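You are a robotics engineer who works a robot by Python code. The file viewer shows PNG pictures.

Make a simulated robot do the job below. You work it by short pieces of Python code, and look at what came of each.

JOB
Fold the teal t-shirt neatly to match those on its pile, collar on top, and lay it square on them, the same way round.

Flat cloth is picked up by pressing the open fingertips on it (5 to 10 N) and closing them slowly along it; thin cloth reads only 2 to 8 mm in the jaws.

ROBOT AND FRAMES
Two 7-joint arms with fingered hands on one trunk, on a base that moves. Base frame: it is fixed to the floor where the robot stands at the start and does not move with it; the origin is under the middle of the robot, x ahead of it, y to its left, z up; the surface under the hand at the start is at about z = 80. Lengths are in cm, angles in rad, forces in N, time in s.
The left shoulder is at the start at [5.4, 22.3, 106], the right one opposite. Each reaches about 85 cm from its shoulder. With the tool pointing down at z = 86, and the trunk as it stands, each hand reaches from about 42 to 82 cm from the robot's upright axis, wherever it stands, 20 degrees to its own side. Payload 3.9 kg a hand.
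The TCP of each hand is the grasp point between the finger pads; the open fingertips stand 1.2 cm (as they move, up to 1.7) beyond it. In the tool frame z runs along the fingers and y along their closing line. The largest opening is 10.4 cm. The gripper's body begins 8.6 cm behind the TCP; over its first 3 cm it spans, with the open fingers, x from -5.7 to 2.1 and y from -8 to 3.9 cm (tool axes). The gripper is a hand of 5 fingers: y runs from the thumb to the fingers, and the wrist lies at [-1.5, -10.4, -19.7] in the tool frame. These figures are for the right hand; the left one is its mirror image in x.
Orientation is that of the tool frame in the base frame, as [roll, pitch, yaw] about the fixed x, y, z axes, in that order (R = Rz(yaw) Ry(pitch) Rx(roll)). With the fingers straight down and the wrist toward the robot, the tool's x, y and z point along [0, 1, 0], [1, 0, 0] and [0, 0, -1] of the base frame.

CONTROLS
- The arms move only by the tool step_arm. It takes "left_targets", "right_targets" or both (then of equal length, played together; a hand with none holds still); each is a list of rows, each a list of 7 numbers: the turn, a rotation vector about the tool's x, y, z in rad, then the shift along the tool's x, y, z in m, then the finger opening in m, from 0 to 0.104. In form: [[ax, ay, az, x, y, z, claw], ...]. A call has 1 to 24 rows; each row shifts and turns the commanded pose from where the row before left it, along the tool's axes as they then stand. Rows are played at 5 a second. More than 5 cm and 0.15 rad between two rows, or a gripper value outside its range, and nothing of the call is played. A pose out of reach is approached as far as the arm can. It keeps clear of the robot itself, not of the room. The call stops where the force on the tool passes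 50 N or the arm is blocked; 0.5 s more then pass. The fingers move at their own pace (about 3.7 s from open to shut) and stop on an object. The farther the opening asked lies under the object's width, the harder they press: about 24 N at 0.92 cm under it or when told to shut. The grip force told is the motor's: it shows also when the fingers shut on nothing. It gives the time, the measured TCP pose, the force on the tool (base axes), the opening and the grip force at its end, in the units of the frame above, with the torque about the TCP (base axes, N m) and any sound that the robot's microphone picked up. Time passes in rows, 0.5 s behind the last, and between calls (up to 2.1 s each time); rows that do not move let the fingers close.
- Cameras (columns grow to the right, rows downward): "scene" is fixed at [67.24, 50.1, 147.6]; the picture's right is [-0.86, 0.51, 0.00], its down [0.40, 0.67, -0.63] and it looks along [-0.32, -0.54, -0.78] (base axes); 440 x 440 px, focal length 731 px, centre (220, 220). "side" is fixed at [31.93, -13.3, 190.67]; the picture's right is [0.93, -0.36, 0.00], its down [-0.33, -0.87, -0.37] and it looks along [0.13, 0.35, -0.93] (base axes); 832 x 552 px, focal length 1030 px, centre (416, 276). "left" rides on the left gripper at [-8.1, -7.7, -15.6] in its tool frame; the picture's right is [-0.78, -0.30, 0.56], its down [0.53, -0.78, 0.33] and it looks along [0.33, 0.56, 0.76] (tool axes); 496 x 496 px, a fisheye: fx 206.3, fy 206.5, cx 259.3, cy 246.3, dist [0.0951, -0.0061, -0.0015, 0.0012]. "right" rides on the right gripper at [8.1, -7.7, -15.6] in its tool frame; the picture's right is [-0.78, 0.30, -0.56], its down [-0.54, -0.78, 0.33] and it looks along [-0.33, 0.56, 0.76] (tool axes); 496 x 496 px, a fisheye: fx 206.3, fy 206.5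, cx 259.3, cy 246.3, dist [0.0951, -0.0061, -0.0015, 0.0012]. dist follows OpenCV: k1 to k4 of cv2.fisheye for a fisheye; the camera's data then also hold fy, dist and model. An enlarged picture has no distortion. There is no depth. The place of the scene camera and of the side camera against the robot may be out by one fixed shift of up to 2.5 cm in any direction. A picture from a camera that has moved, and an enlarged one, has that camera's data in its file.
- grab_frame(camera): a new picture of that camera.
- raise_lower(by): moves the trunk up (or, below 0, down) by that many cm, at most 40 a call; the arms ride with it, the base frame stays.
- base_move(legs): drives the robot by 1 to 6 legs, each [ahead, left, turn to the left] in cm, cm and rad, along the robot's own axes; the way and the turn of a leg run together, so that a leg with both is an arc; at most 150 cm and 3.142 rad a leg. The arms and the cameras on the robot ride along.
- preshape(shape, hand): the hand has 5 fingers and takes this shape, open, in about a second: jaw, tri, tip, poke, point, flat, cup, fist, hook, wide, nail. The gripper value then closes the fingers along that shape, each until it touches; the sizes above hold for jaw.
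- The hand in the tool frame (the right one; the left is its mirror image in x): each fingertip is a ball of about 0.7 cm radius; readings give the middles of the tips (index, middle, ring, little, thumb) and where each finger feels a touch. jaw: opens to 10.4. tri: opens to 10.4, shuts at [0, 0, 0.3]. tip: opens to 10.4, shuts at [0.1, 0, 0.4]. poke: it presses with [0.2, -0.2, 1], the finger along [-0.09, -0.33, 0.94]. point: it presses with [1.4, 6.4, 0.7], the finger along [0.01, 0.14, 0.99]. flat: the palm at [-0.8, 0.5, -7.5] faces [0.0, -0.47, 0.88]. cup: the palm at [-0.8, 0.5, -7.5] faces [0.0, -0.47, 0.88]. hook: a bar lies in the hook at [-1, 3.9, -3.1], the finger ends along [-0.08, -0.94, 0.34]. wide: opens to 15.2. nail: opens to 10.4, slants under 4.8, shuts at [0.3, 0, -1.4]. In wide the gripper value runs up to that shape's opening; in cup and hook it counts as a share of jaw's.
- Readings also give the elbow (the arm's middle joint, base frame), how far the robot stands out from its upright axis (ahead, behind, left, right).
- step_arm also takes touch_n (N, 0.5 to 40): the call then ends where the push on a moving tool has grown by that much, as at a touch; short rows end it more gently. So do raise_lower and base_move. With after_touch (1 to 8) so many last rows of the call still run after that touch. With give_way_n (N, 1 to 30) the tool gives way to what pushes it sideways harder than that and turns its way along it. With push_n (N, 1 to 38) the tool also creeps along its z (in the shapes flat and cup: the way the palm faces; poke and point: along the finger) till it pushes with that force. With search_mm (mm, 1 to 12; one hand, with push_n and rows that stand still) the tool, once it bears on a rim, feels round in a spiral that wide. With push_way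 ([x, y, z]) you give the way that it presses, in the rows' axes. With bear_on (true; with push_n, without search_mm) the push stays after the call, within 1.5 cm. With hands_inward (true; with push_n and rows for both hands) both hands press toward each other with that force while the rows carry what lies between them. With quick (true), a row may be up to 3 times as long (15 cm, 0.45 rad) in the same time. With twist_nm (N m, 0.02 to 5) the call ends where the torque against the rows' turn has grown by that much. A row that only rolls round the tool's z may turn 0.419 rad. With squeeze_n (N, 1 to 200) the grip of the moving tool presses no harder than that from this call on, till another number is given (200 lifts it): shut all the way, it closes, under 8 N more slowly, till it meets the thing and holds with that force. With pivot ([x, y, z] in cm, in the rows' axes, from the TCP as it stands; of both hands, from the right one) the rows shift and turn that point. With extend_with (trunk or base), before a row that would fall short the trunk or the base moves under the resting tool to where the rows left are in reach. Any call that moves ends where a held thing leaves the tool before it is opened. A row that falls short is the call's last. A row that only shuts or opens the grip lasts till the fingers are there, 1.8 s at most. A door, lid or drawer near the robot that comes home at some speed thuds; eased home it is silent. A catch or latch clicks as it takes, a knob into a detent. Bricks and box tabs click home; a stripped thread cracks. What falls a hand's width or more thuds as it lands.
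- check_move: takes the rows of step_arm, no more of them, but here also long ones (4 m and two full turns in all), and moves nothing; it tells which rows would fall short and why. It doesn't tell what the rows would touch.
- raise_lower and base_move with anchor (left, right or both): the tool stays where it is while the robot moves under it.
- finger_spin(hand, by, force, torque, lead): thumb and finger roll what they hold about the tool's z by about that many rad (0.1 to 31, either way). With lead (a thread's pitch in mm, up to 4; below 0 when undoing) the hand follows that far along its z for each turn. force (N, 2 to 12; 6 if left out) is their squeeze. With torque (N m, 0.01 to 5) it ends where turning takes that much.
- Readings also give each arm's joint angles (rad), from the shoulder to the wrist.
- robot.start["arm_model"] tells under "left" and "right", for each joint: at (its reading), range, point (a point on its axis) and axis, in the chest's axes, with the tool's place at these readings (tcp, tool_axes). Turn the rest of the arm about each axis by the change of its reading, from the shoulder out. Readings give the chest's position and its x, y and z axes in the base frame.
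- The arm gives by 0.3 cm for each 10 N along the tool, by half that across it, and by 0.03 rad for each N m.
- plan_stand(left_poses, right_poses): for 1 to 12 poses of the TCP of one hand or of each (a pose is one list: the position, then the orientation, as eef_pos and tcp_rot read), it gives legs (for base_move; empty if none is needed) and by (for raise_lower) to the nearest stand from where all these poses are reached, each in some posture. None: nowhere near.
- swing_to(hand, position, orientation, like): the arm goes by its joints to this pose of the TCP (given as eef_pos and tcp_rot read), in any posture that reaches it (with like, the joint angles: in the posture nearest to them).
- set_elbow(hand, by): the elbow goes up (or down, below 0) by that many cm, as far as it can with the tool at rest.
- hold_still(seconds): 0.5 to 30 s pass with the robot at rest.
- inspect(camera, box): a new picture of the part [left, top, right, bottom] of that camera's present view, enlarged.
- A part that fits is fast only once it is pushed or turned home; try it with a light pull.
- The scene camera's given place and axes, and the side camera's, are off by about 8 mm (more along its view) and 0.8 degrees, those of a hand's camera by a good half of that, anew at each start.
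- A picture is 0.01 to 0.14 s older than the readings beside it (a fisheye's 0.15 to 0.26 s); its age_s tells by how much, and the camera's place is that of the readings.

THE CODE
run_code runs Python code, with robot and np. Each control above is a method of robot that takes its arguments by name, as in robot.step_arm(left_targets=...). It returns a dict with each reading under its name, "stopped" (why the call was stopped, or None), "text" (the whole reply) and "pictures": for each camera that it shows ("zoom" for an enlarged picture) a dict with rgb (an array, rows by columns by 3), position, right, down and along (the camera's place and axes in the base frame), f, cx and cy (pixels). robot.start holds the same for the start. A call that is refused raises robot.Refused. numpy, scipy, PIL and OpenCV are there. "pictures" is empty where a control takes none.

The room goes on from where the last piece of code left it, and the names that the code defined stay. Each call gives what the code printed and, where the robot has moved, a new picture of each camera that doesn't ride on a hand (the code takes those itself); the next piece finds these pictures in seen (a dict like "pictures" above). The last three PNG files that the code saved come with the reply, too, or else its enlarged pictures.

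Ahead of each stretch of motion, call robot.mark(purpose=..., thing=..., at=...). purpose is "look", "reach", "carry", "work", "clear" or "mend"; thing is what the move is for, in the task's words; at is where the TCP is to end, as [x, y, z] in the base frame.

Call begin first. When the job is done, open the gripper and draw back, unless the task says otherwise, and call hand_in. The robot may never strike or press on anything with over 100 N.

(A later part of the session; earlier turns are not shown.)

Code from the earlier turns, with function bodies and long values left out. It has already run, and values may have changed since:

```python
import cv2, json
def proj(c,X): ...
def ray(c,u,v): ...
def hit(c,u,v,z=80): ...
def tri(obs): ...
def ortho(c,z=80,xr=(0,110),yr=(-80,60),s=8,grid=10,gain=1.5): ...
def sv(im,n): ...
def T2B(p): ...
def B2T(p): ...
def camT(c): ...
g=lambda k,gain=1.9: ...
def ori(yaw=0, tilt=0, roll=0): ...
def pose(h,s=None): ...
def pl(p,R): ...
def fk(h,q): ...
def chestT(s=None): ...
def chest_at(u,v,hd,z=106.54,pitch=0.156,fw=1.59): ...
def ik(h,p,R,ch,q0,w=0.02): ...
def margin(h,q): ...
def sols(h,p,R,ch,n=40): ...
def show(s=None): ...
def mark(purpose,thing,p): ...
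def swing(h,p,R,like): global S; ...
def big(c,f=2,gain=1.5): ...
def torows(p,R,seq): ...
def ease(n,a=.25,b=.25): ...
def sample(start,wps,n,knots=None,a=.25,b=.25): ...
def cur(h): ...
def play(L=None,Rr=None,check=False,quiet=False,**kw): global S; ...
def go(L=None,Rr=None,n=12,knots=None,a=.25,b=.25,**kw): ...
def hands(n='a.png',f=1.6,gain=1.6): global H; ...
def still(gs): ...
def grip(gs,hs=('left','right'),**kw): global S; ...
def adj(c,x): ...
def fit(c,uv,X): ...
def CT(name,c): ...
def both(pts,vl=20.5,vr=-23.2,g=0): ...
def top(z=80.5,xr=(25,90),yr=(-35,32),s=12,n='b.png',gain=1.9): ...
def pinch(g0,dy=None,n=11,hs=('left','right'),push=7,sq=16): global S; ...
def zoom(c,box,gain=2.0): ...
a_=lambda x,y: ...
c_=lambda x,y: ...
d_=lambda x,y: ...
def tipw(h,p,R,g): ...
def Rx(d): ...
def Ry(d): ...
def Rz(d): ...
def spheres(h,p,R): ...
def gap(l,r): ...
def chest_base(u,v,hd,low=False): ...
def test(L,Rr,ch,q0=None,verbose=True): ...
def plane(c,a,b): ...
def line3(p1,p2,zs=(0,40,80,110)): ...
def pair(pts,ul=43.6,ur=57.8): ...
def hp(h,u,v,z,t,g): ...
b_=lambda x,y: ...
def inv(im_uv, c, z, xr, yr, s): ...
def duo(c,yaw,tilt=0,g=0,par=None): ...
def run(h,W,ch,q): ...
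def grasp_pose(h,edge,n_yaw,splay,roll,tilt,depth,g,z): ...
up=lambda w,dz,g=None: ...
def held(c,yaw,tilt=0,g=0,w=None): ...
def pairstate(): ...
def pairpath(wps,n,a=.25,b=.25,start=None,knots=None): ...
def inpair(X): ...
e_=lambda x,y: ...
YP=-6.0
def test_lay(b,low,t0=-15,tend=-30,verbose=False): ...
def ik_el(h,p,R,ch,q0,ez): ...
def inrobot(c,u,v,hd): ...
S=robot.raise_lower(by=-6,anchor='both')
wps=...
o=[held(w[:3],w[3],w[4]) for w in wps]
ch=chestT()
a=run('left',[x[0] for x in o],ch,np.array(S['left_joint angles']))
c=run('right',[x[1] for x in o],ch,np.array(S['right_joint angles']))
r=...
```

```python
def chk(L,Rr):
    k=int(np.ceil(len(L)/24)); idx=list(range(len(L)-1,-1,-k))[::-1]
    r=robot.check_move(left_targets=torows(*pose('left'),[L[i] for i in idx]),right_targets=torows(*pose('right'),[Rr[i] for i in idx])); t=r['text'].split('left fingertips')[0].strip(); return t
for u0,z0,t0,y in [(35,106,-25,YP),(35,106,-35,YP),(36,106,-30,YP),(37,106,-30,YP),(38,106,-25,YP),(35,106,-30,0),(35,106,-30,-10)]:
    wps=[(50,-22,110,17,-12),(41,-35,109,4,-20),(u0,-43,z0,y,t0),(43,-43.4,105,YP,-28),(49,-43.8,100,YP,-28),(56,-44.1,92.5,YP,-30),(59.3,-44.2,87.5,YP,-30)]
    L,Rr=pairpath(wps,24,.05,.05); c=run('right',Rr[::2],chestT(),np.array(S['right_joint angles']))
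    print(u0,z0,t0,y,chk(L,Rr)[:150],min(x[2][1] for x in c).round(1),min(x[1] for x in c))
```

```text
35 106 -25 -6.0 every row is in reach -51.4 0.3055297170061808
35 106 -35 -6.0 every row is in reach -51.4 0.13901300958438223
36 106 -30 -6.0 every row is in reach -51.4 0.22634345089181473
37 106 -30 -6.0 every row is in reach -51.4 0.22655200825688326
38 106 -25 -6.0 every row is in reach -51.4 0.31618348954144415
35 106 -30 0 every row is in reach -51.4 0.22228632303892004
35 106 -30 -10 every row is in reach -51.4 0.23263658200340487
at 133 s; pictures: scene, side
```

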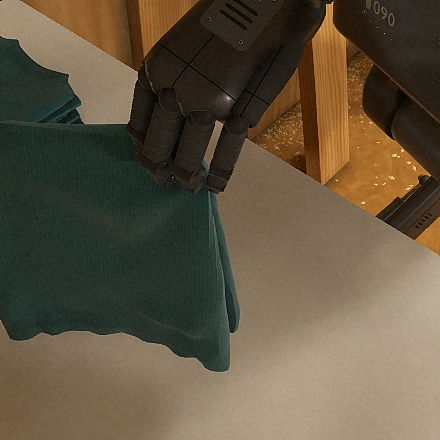

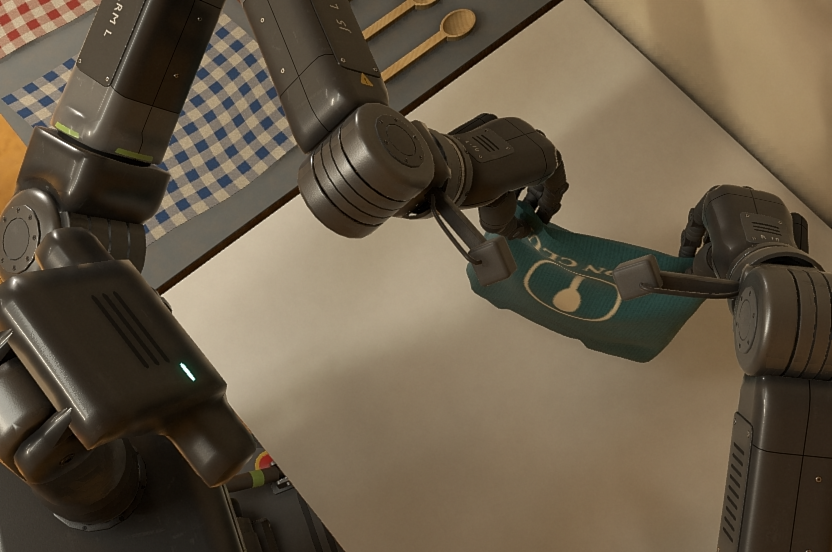

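```python
wps=[(51,-21,110.5,18,-13),(41.5,-35,110.3,4,-20),(35,-43.6,108.3,YP,-27)]
L,Rr=pairpath(wps,24,.25,.4); t=chk(L,Rr); print(t)
if 'every row' in t:
    play(L,Rr); print(pairstate()); hands(gain=1.9)
```

```text
left hand would fall short: row 23 (row 23: the arm would meet the robot's body; short by 0.5 cm and 0.017 rad; the last pose is in reach with the trunk moved by 10.0 cm; with extend_with the robot looks for a place from which the rows are in reach)
at 133 s; pictures: scene, side
```

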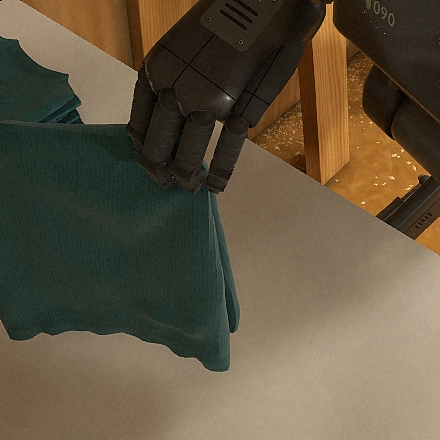

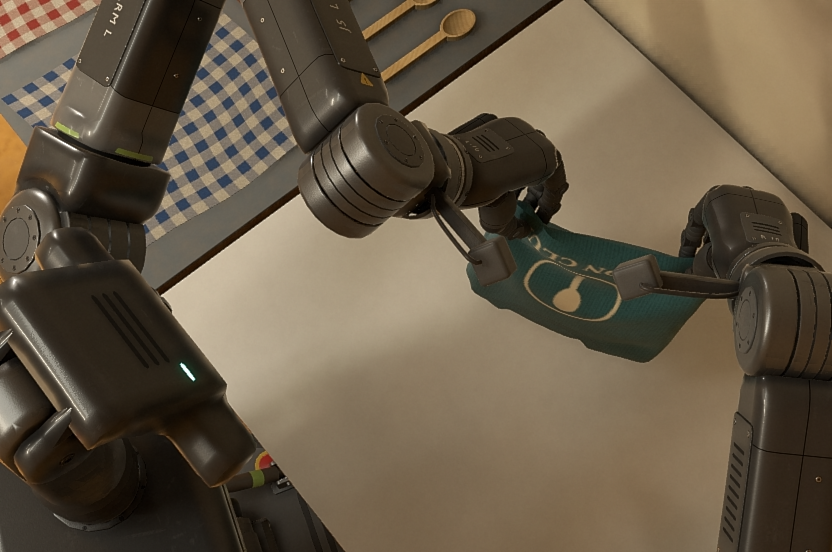

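```python
wps=[(51,-21,110.5,18,-13),(42,-35,110.3,4,-22),(36.5,-43.4,108.5,YP+1,-30)]
L,Rr=pairpath(wps,24,.25,.4); t=chk(L,Rr); print(t)
if 'every row' in t:
    play(L,Rr); print(pairstate()); hands(gain=1.9)
```

```text
every row is in reach
t 139.3 stopped None
left [ 37.18 -36.26 108.41] z [-0.36 -0.18 -0.92] y [ 0.79 -0.58 -0.2 ] F [ 1.18 -1.78 -1.1 ] w 1.01 g 14.4 q [ 2.22 -0.31 -1.52  1.25  1.72 -1.19  1.5 ] el [ 45.55   3.88 125.9 ]
right [ 35.86 -50.61 108.38] z [-0.3   0.11 -0.95] y [ 0.95  0.01 -0.3 ] F [-0.22 -0.03  0.1 ] w 0.55 g 15.0 q [ 1.81  1.37 -1.06  1.63  1.76 -1.87  0.06] el [  7.65 -51.18 112.2 ]
[ 36.52 -43.44 108.39  -5.27 -30.16  14.41]
at 140 s; pictures: scene, side, a.png
```

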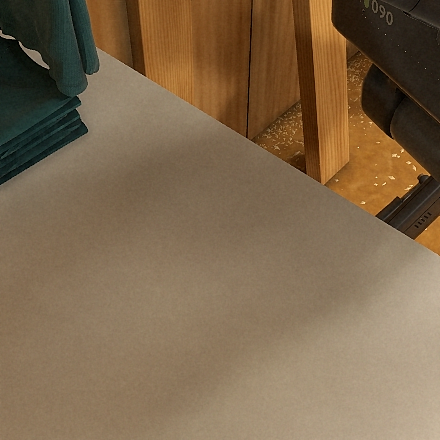

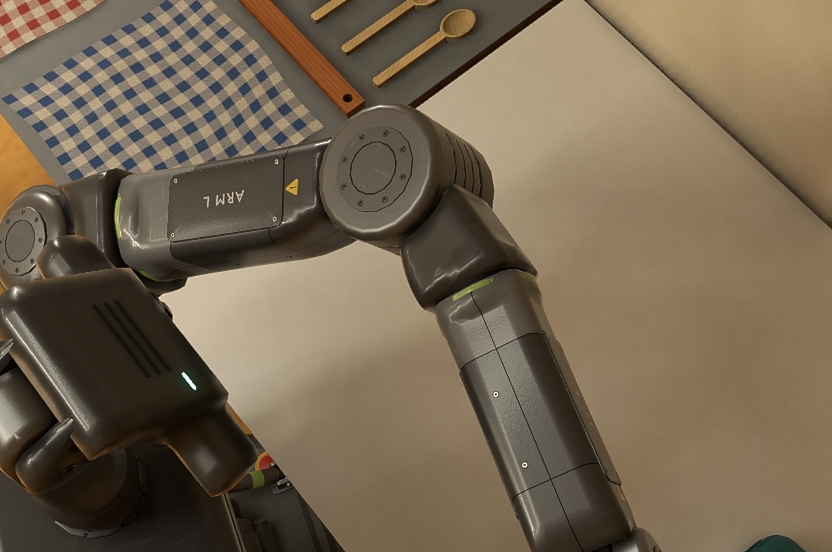

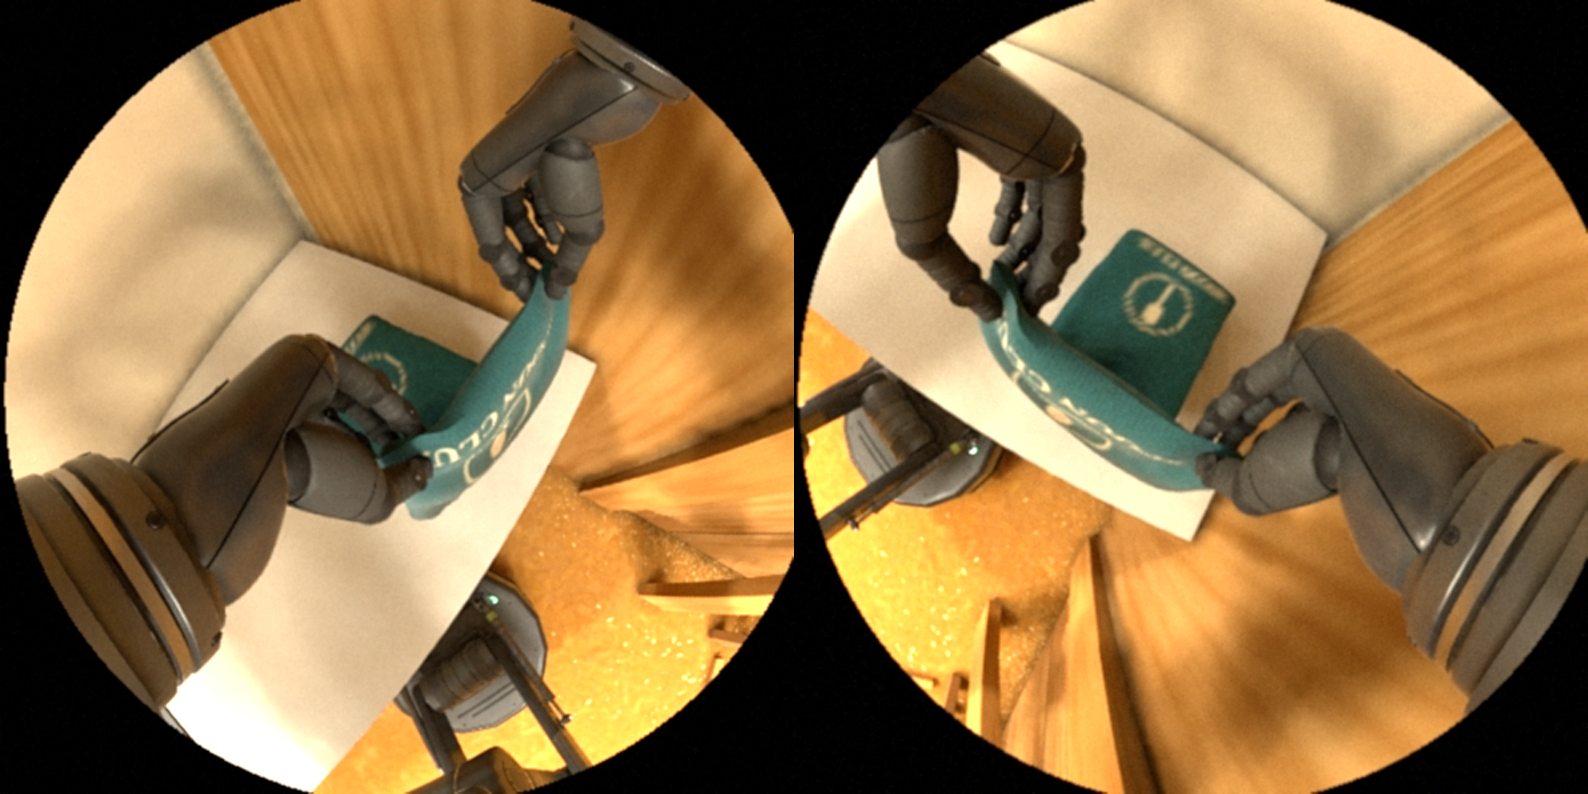

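```python
zc,a=zoom('left',[300,140,380,220],2.2); zd,b=zoom('right',[220,250,300,330],2.4)
sv(cv2.resize(np.hstack([a,b]),None,fx=1.3,fy=1.3,interpolation=cv2.INTER_CUBIC),'a.png')
zf,a=zoom('scene',[0,0,140,140],3.2); sv(cv2.resize(a,None,fx=1.8,fy=1.8,interpolation=cv2.INTER_CUBIC),'b.png')
sv(np.hstack([ortho(camT(H[h]),z=85.2,xr=(28,68),yr=(-60,-26),s=18,grid=2,gain=2.2) for h in ('left','right')]),'c.png')
print(S['left_fingertips'],S['right_fingertips'])
```

```text
[[-0.59, 1.23, 0.28], [1.06, 1.19, 0.27], [2.7, 0.71, 0.0], [4.31, 0.88, -1.17], [-0.24, -0.7, 0.1]] [[0.6, 0.8, 0.35], [-1.03, 1.22, 0.41], [-2.83, 0.58, 0.13], [-4.25, 0.59, -1.21], [-0.12, -0.84, 0.2]]
at 140 s; pictures: a.png, b.png, c.png
```

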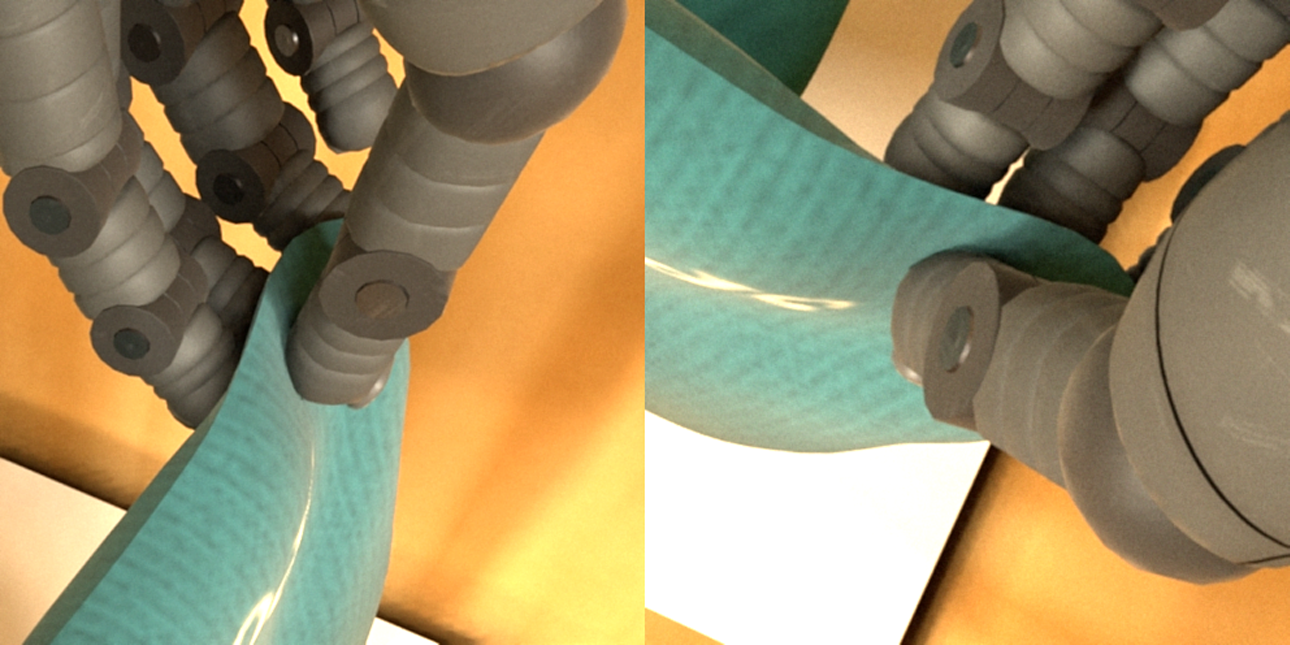

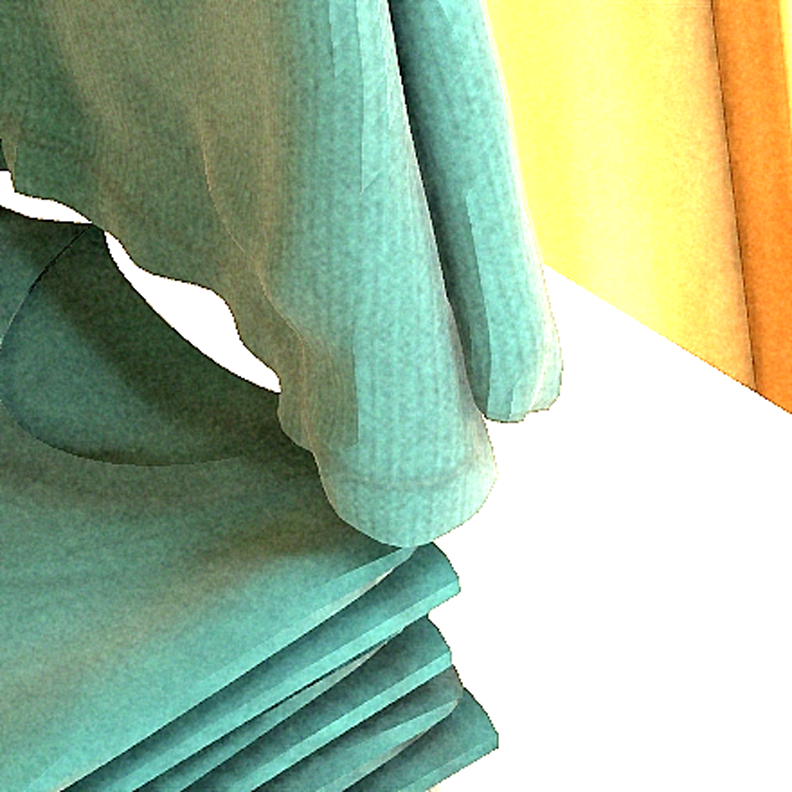

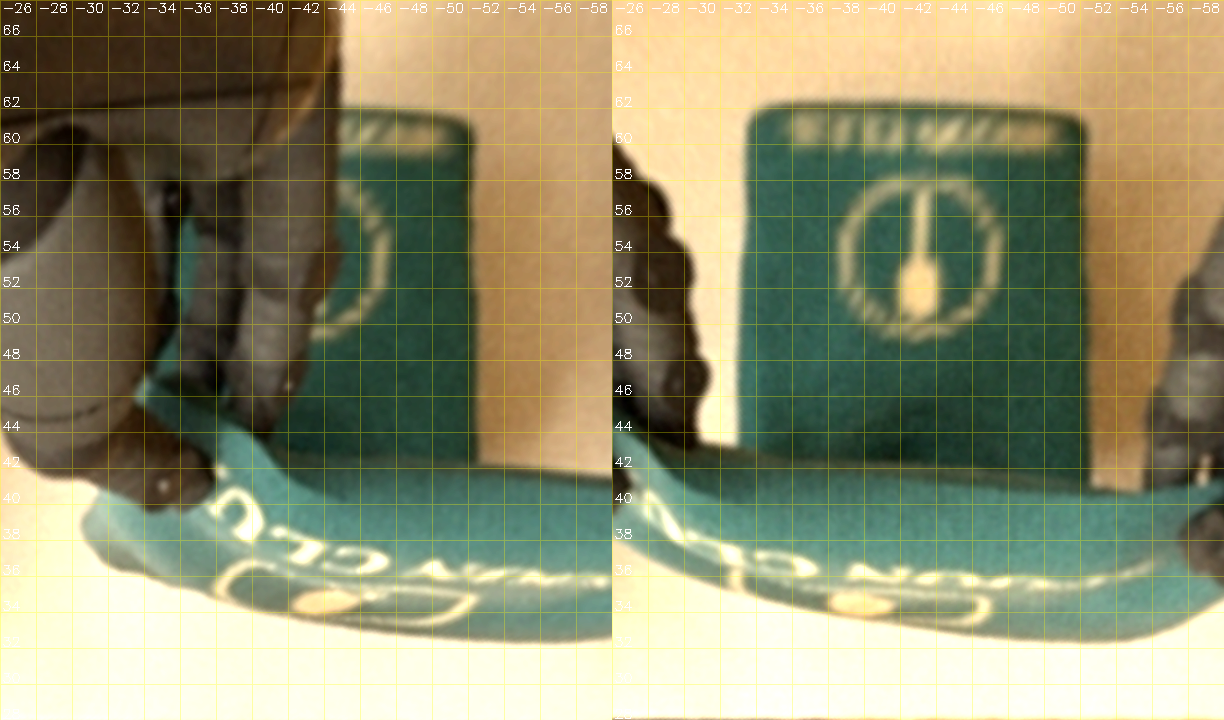

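```python
B=CT('scene',zf)
for n,px in [('hem L corner',(410,547)),('shoulder L',(505,420)),('hem mid',(235,310)),('hem',(100,228)),('hem R',(15,190))]:
    print(n,[hit(B,px[0]/1.8,px[1]/1.8,z).round(1) for z in (85.5,86.5,87.5,88.5)])
print('pile top corner',hit(B,425/1.8,540/1.8,84.5))
lf,rt=camT(H['left']),camT(H['right'])
print('shoulder L',tri([(B,505/1.8,420/1.8),(lf,418/1.6,517/1.6)]))
print('bowl',tri([(lf,500/1.6,445/1.6),(rt,1060/1.6-496,415/1.6)]))
```

```text
hem L corner [array([ 40.5, -33.2,  85.5]), array([ 41.1, -32.3,  86.5]), array([ 41.8, -31.3,  87.5]), array([ 42.5, -30.3,  88.5])]
shoulder L [array([ 36.2, -34.8,  85.5]), array([ 36.9, -33.8,  86.5]), array([ 37.6, -32.8,  87.5]), array([ 38.4, -31.8,  88.5])]
hem mid [array([ 37.6, -42.5,  85.5]), array([ 38.3, -41.4,  86.5]), array([ 39. , -40.3,  87.5]), array([ 39.7, -39.1,  88.5])]
hem [array([ 37.7, -47.3,  85.5]), array([ 38.4, -46.1,  86.5]), array([ 39.1, -44.9,  87.5]), array([ 39.8, -43.7,  88.5])]
hem R [array([ 38.1, -50. ,  85.5]), array([ 38.8, -48.7,  86.5]), array([ 39.5, -47.5,  87.5]), array([ 40.2, -46.3,  88.5])]
pile top corner [ 39.47 -34.1   84.5 ]
shoulder L (array([ 38.08, -31.52,  88.55]), [0.41, 0.41])
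bowl (array([ 33.89, -41.38,  97.85]), [0.24, 0.24])
at 140 s; pictures: none, as the robot has not moved
```

```python
for u0 in (35.2,35.6,36):
    wps=[(u0,-44.2,107,1,-31),(38.5,-44.2,106,2,-31),(42,-44.1,104.8,2,-30),(46,-44,101.8,2,-30)]
    L,Rr=pairpath(wps,20,.1,.2,knots=[0,5,9,13,19]); t=chk(L,Rr); print(u0,t)
    if 'every row' in t: break
if 'every row' in t:
    play(L,Rr); print(pairstate()); hands(gain=1.9)
    zf,a=zoom('scene',[0,0,140,160],3.2); sv(cv2.resize(a,None,fx=1.8,fy=1.8,interpolation=cv2.INTER_CUBIC),'b.png')
```

```text
35.2 left hand would fall short: row 2 (row 2: the arm would meet the robot's body; short by 0.5 cm and 0.017 rad; another posture of the arm reaches the last pose; with extend_with the robot looks for a place from which the rows are in reach)
35.6 left hand would fall short: row 4 (row 4: the arm would meet the robot's body; short by 0.4 cm and 0.017 rad; another posture of the arm reaches the last pose; with extend_with the robot looks for a place from which the rows are in reach)
36 left hand would fall short: row 3 (row 3: the arm would meet the robot's body; short by 0.4 cm and 0.017 rad; another posture of the arm reaches the last pose; with extend_with the robot looks for a place from which the rows are in reach)
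at 140 s; pictures: scene, side
```

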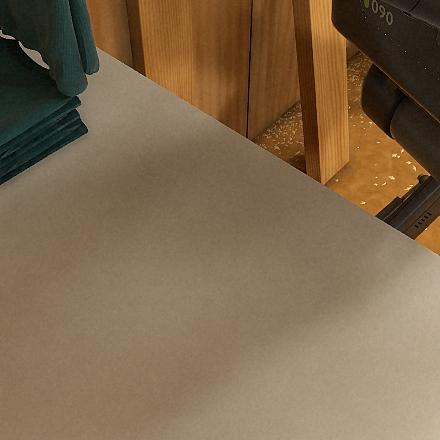

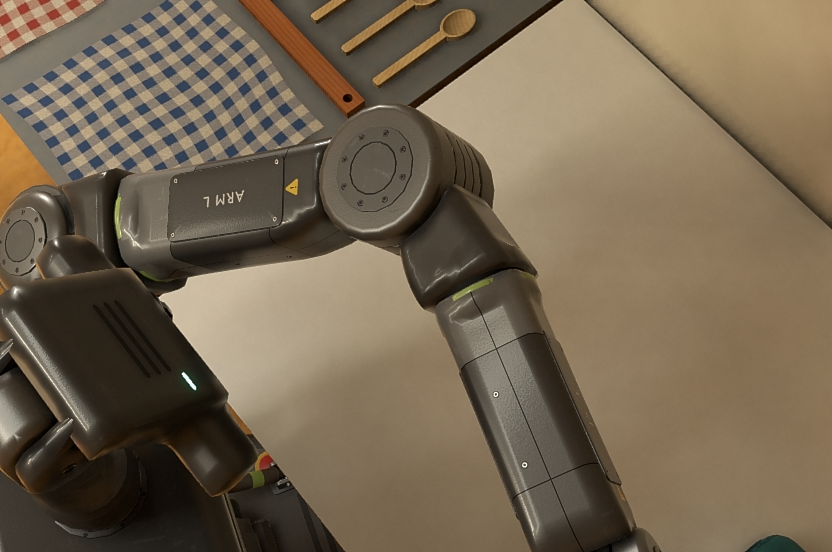

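```python
S=robot.base_move(legs=[[-1.3,-1.5,0]]); show(); st=pairstate(); print(st,B2T(list(S['robot x, y, heading'][:2])+[0]))
wps=[(st[0]+0.9,-44.3,106.9,-1,-31),(39,-44.2,105.8,2,-31),(42,-44.1,104.7,2,-30),(46,-44,101.8,2,-30)]
L,Rr=pairpath(wps,18,.1,.2,knots=[0,4,8,11.5,17]); t=chk(L,Rr); print(t)
print(chk(*pairpath(wps+[(55.5,-43.6,92.2,2,-30),(59.5,-43.3,87.5,2,-30),(61.5,-43.3,89,2,-28)],24,.05,.05)))
zf,a=zoom('scene',[0,0,140,140],3.2); sv(cv2.resize(a,None,fx=1.8,fy=1.8,interpolation=cv2.INTER_CUBIC),'b.png')
```

```text
t 141.3 stopped None
left [ 35.44 -37.24 108.41] z [-0.36 -0.18 -0.92] y [ 0.79 -0.58 -0.2 ] F [ 1.15 -1.56 -1.1 ] w 1.01 g 14.6 q [ 2.22 -0.31 -1.52  1.25  1.72 -1.19  1.5 ] el [ 43.86   2.98 125.9 ]
right [ 34.16 -51.58 108.39] z [-0.3   0.11 -0.95] y [ 0.95  0.01 -0.3 ] F [ 0.22  0.35 -0.1 ] w 0.55 g 15.4 q [ 1.81  1.37 -1.06  1.63  1.76 -1.86  0.06] el [  5.94 -52.18 112.2 ]
[ 34.8  -44.41 108.4   -5.1  -30.05  14.4 ] [12.09  2.46  0.  ]
every row is in reach
every row is in reach
at 142 s; pictures: scene, side, b.png
```

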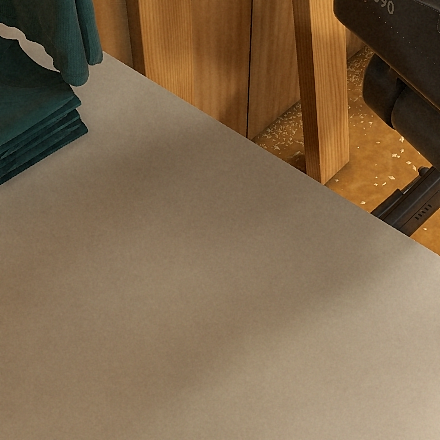

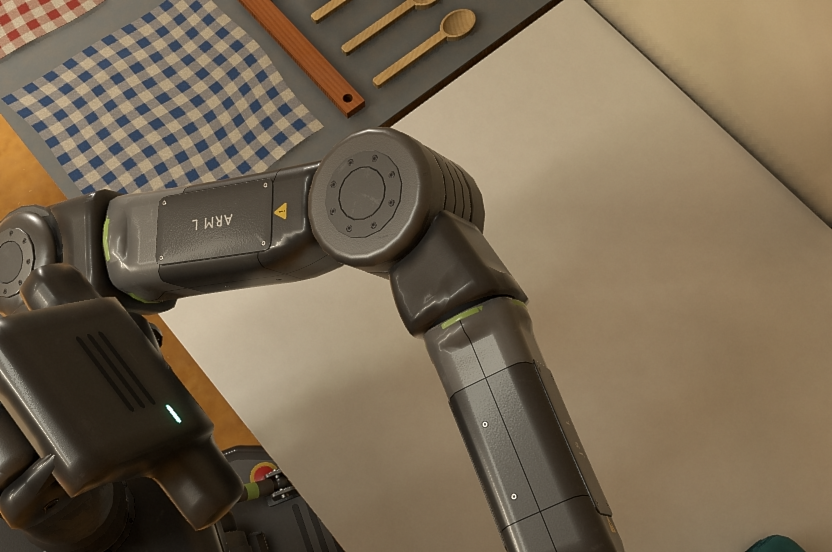

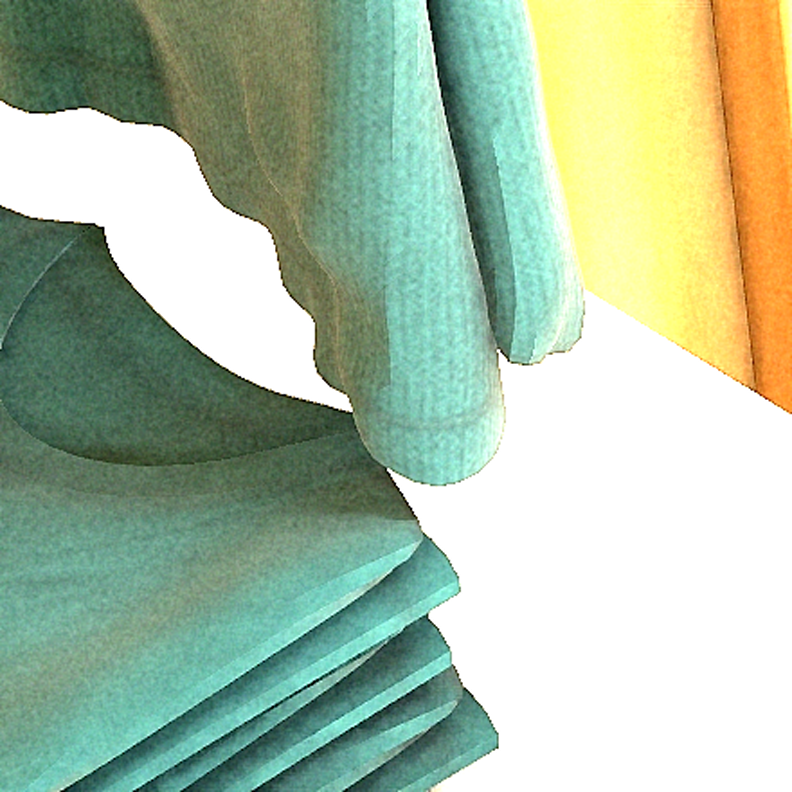

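```python
play(L,Rr); print(pairstate()); hands(gain=1.9)
zf,a=zoom('scene',[0,0,140,160],3.2); sv(cv2.resize(a,None,fx=1.8,fy=1.8,interpolation=cv2.INTER_CUBIC),'b.png')
sv(np.hstack([ortho(camT(H[h]),z=86.5,xr=(28,68),yr=(-60,-26),s=18,grid=2,gain=2.2) for h in ('left','right')]),'c.png')
```

```text
t 147.1 stopped None
left [ 45.81 -36.76 101.8 ] z [-0.34 -0.22 -0.91] y [ 0.85 -0.49 -0.2 ] F [ 0.94 -1.27 -1.  ] w 1.01 g 15.5 q [ 2.03 -0.23 -1.62  1.21  1.57 -1.14  1.48] el [ 47.92   4.33 120.9 ]
right [ 46.32 -51.21 101.75] z [-0.31  0.07 -0.95] y [ 0.95  0.13 -0.3 ] F [-0.12  0.25 -0.1 ] w 0.55 g 14.7 q [ 1.67  1.09 -1.12  1.39  1.63 -1.68 -0.1 ] el [ 15.24 -51.57 111.  ]
[ 46.07 -43.98 101.78   2.03 -30.04  14.46]
at 148 s; pictures: scene, side, a.png, b.png, c.png
```

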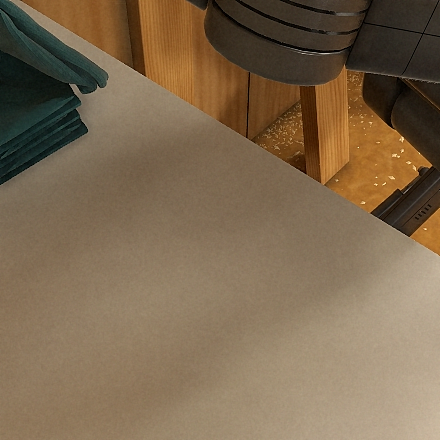

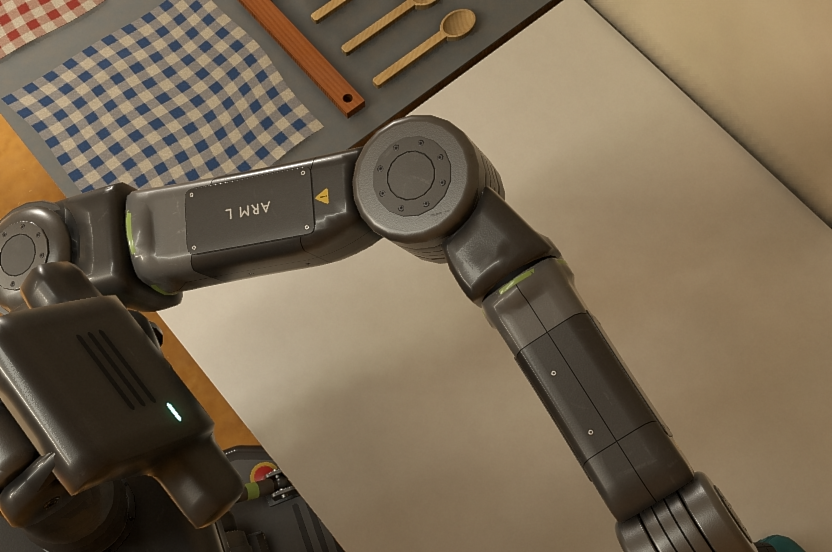

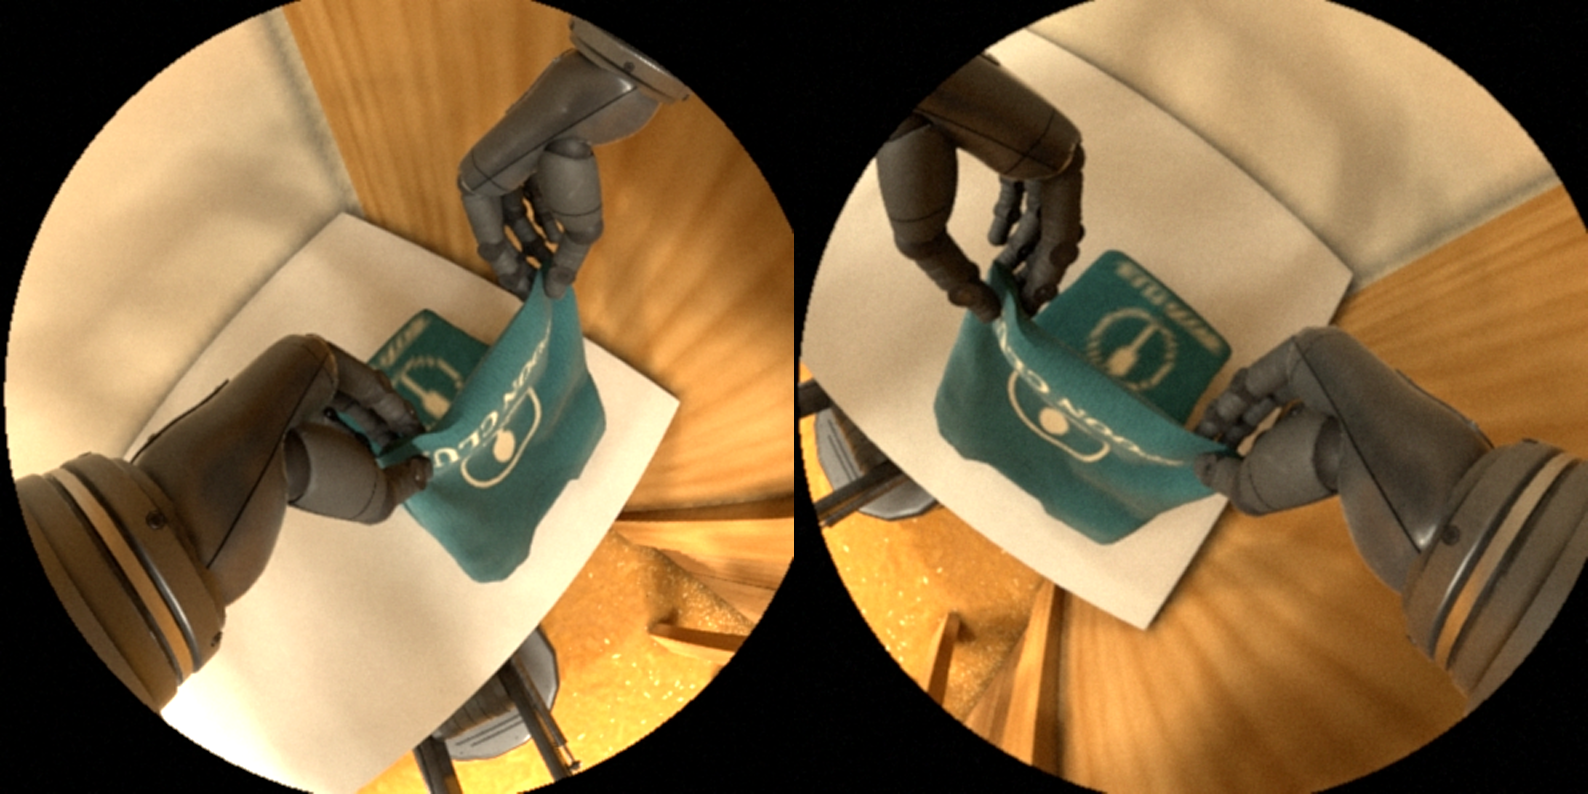

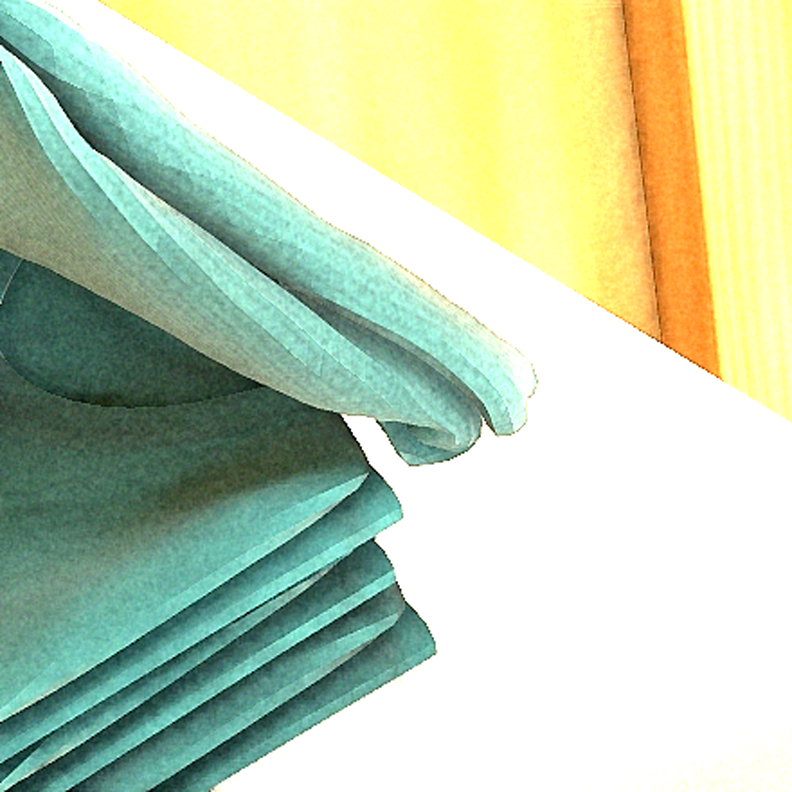

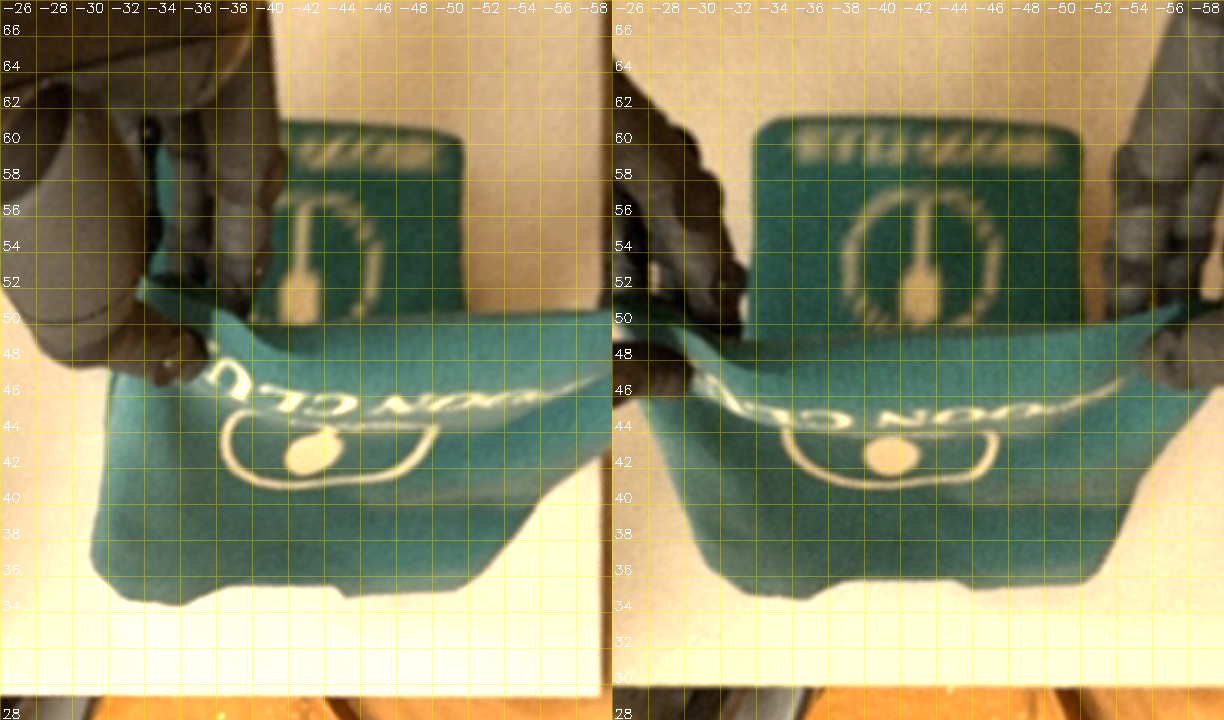

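```python
wps=[(52.5,-44.1,96.5,1.5,-31),(57,-43.9,91.8,1.2,-33),(59.2,-43.5,88.4,1,-34)]
L,Rr=pairpath(wps,18,.2,.4); t=chk(L,Rr); print(t)
if 'every row' in t:
    play(L,Rr); print(pairstate()); hands(gain=1.9)
    zf,a=zoom('scene',[0,20,130,190],3.2); sv(cv2.resize(a,None,fx=1.8,fy=1.8,interpolation=cv2.INTER_CUBIC),'b.png')
    sv(np.hstack([ortho(camT(H[h]),z=87,xr=(28,68),yr=(-60,-26),s=18,grid=2,gain=2.2) for h in ('left','right')]),'c.png')
```

```text
every row is in reach
t 151.5 stopped None
left [ 59.16 -36.35  88.42] z [-0.4  -0.21 -0.89] y [ 0.83 -0.5  -0.25] F [ 0.61 -1.9   0.1 ] w 0.99 g 15.0 q [ 1.65 -0.24 -1.6   0.76  1.51 -1.01  0.98] el [ 49.53   3.46 109.3 ]
right [ 59.27 -50.73  88.49] z [-0.37  0.08 -0.93] y [ 0.93  0.12 -0.36] F [-0.48 -0.15  1.3 ] w 0.55 g 15.2 q [ 1.55  0.66 -1.23  0.79  1.5  -1.46 -0.3 ] el [ 28.05 -45.71 107.5 ]
[ 59.22 -43.54  88.45   0.46 -33.99  14.38]
at 152 s; pictures: scene, side, a.png, b.png, c.png
```

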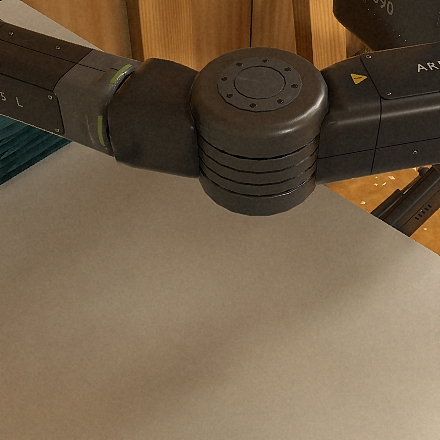

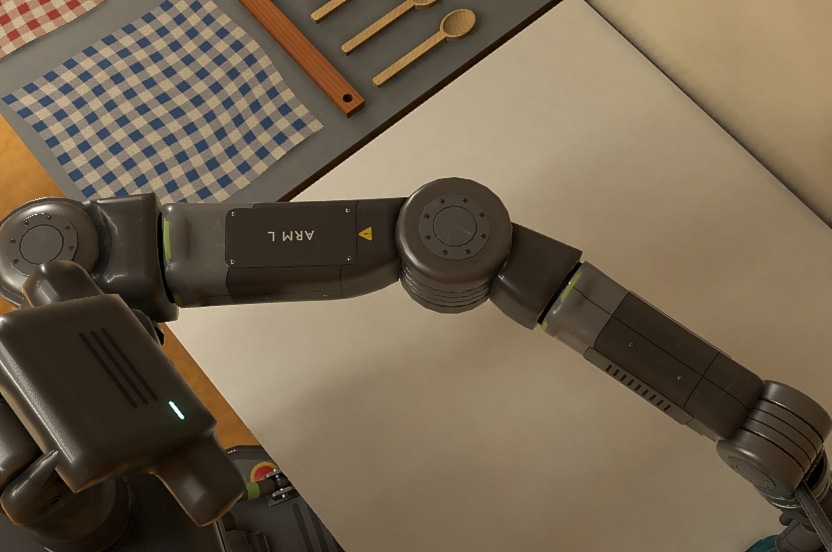

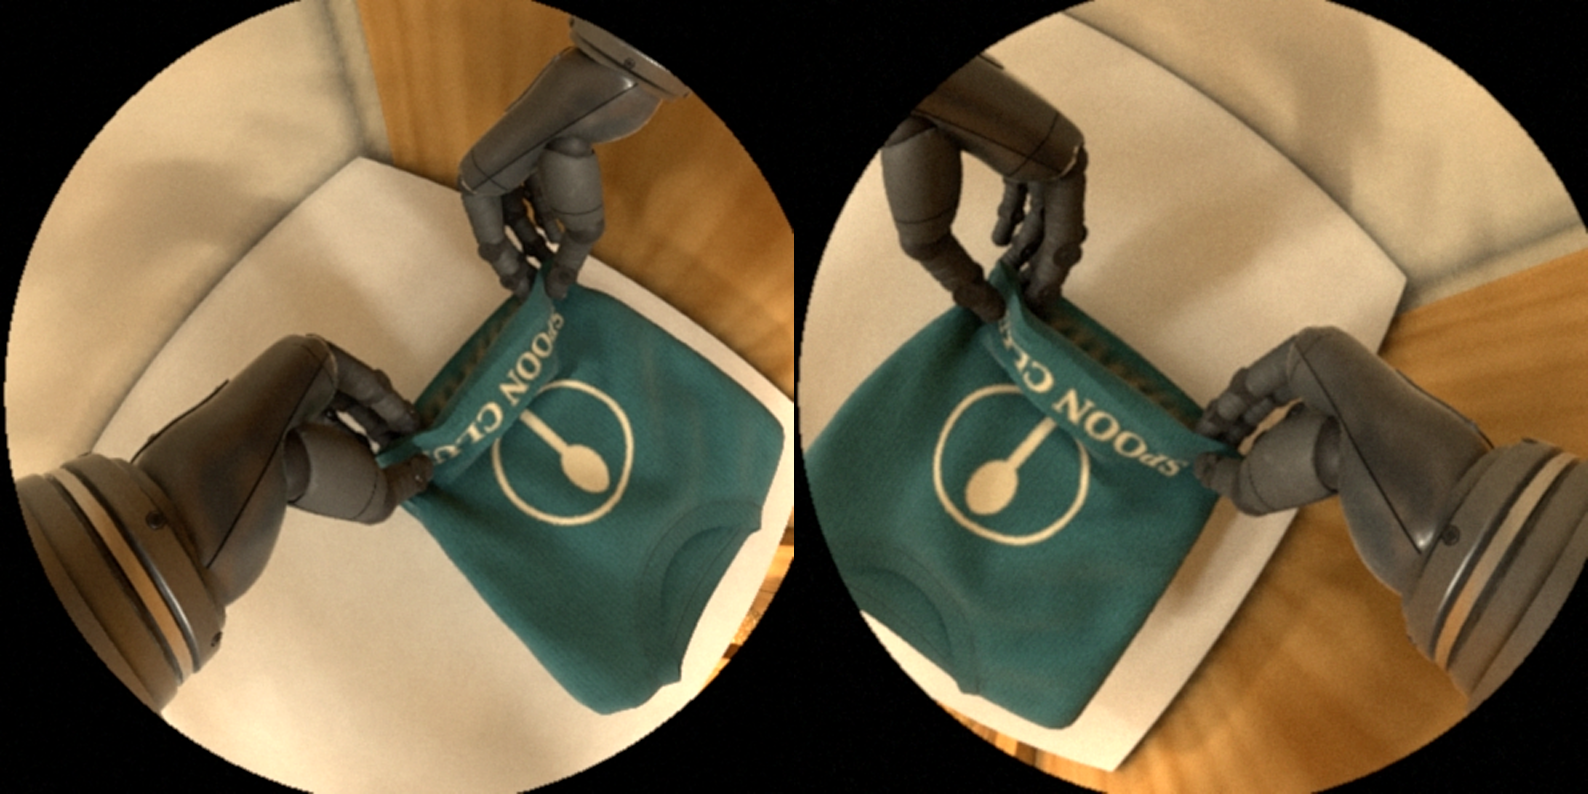

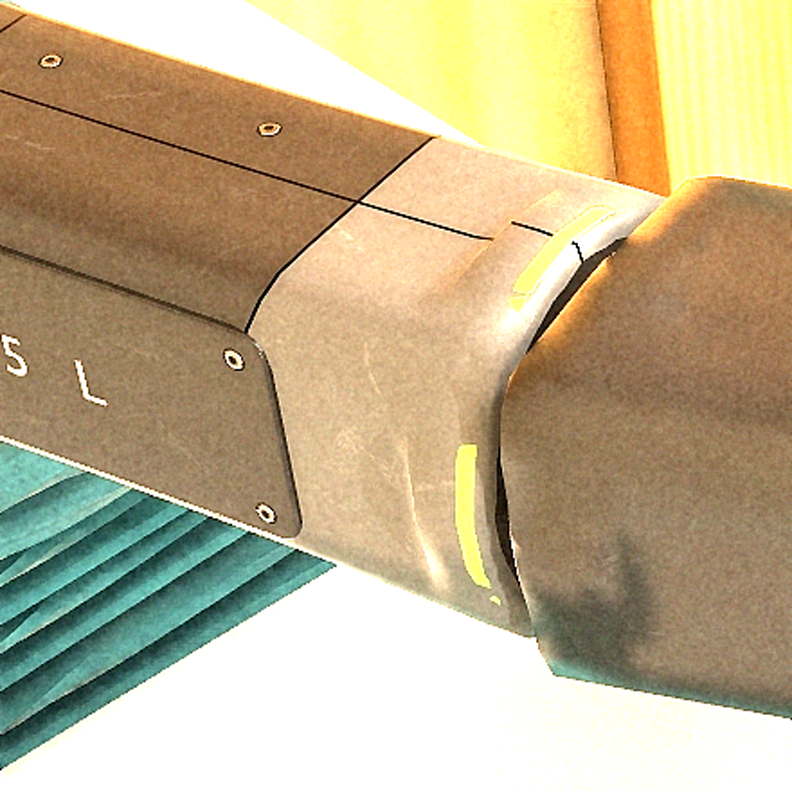

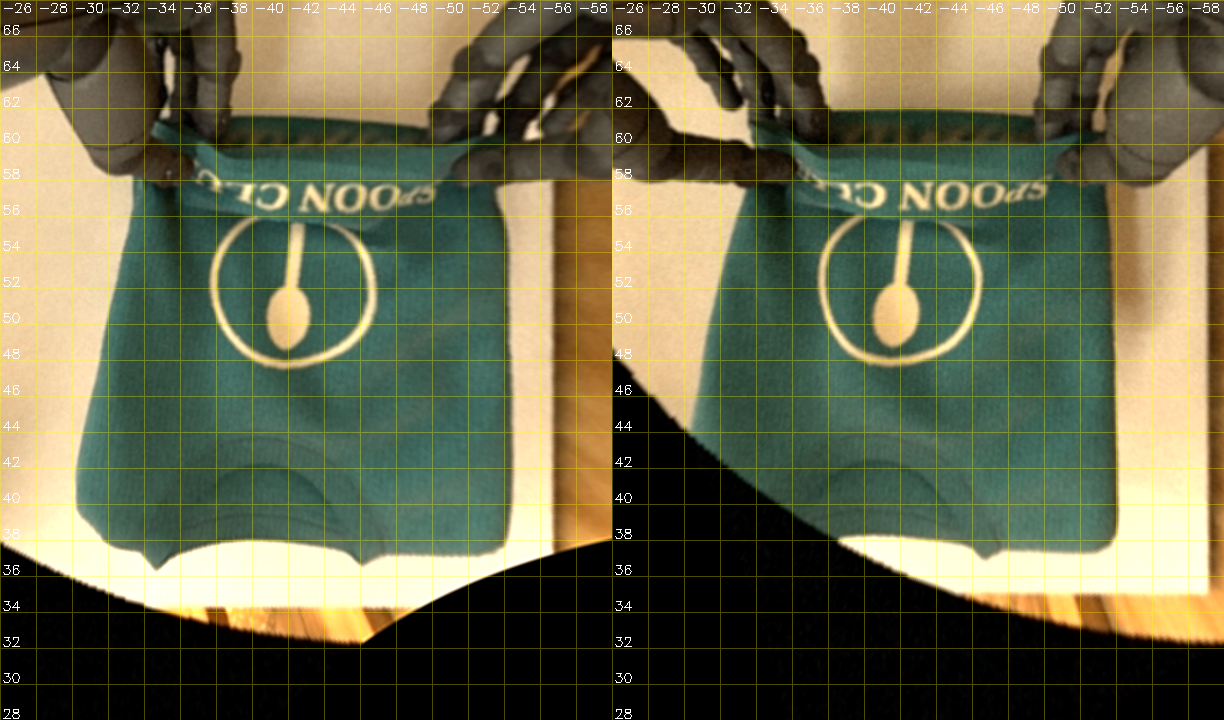

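```python
lf,rt=camT(H['left']),camT(H['right']); print(lf['position'],rt['position'])
xr,yr=(28,68),(-60,-26)
def o2(a,b,z=87): return tri([inv(a,lf,z,xr,yr,18),inv((b[0]-612,b[1]),rt,z,xr,yr,18)])
print('bowl',o2((289,317),(897,315)),'tipR',o2((362,565),(985,559)),'cornerR',o2((500,548),(1108,546)),'ring low',o2((290,366),(897,364)))
for z in (86,87,88,89):
    print(z,[hit(*inv(p,lf,87,xr,yr,18),z).round(1) for p in [(77,490),(105,320),(512,470),(510,300),(156,570)]],[hit(*inv((p[0]-612,p[1]),rt,87,xr,yr,18),z).round(1) for p in [(692,428),(716,320),(1117,470),(1113,300)]])
sc=CT('scene',seen['scene'])
print(S['left_fingertips'],S['right_fingertips'])
```

```text
[ 55.65 -35.95 107.34] [ 57.19 -44.79 106.62]
bowl (array([ 50.57, -41.91,  87.43]), [0.07, 0.07]) tipR (array([ 35.16, -46.9 ,  85.35]), [0.06, 0.06]) cornerR (array([ 37.94, -53.42,  87.35]), [0.05, 0.05]) ring low (array([ 47.96, -41.92,  87.54]), [0.07, 0.07])
86 [array([ 40., -30.,  86.]), array([ 50. , -31.6,  86. ]), array([ 41.2, -55.4,  86. ]), array([ 51.1, -55.2,  86. ]), array([ 35.4, -34.6,  86. ])] [array([ 43.6, -29.7,  86. ]), array([ 49.9, -31.1,  86. ]), array([ 41.1, -54.5,  86. ]), array([ 51. , -54.3,  86. ])]
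87 [array([ 40.8, -30.3,  87. ]), array([ 50.2, -31.8,  87. ]), array([ 41.9, -54.4,  87. ]), array([ 51.3, -54.3,  87. ]), array([ 36.3, -34.7,  87. ])] [array([ 44.2, -30.4,  87. ]), array([ 50.2, -31.8,  87. ]), array([ 41.9, -54.1,  87. ]), array([ 51.3, -53.8,  87. ])]
88 [array([ 41.5, -30.6,  88. ]), array([ 50.5, -32. ,  88. ]), array([ 42.6, -53.5,  88. ]), array([ 51.5, -53.4,  88. ]), array([ 37.3, -34.7,  88. ])] [array([ 44.9, -31.2,  88. ]), array([ 50.6, -32.4,  88. ]), array([ 42.7, -53.6,  88. ]), array([ 51.6, -53.4,  88. ])]
89 [array([ 42.2, -30.8,  89. ]), array([ 50.8, -32.2,  89. ]), array([ 43.2, -52.6,  89. ]), array([ 51.8, -52.5,  89. ]), array([ 38.2, -34.8,  89. ])] [array([ 45.5, -31.9,  89. ]), array([ 50.9, -33.1,  89. ]), array([ 43.4, -53.1,  89. ]), array([ 51.9, -52.9,  89. ])]
[[-0.59, 1.32, 0.29], [1.06, 1.19, 0.27], [2.7, 0.71, 0.0], [4.31, 0.88, -1.17], [-0.24, -0.7, 0.1]] [[0.6, 0.8, 0.35], [-1.03, 1.22, 0.41], [-2.83, 0.58, 0.13], [-4.25, 0.59, -1.21], [-0.07, -0.8, 0.18]]
at 152 s; pictures: none, as the robot has not moved
```

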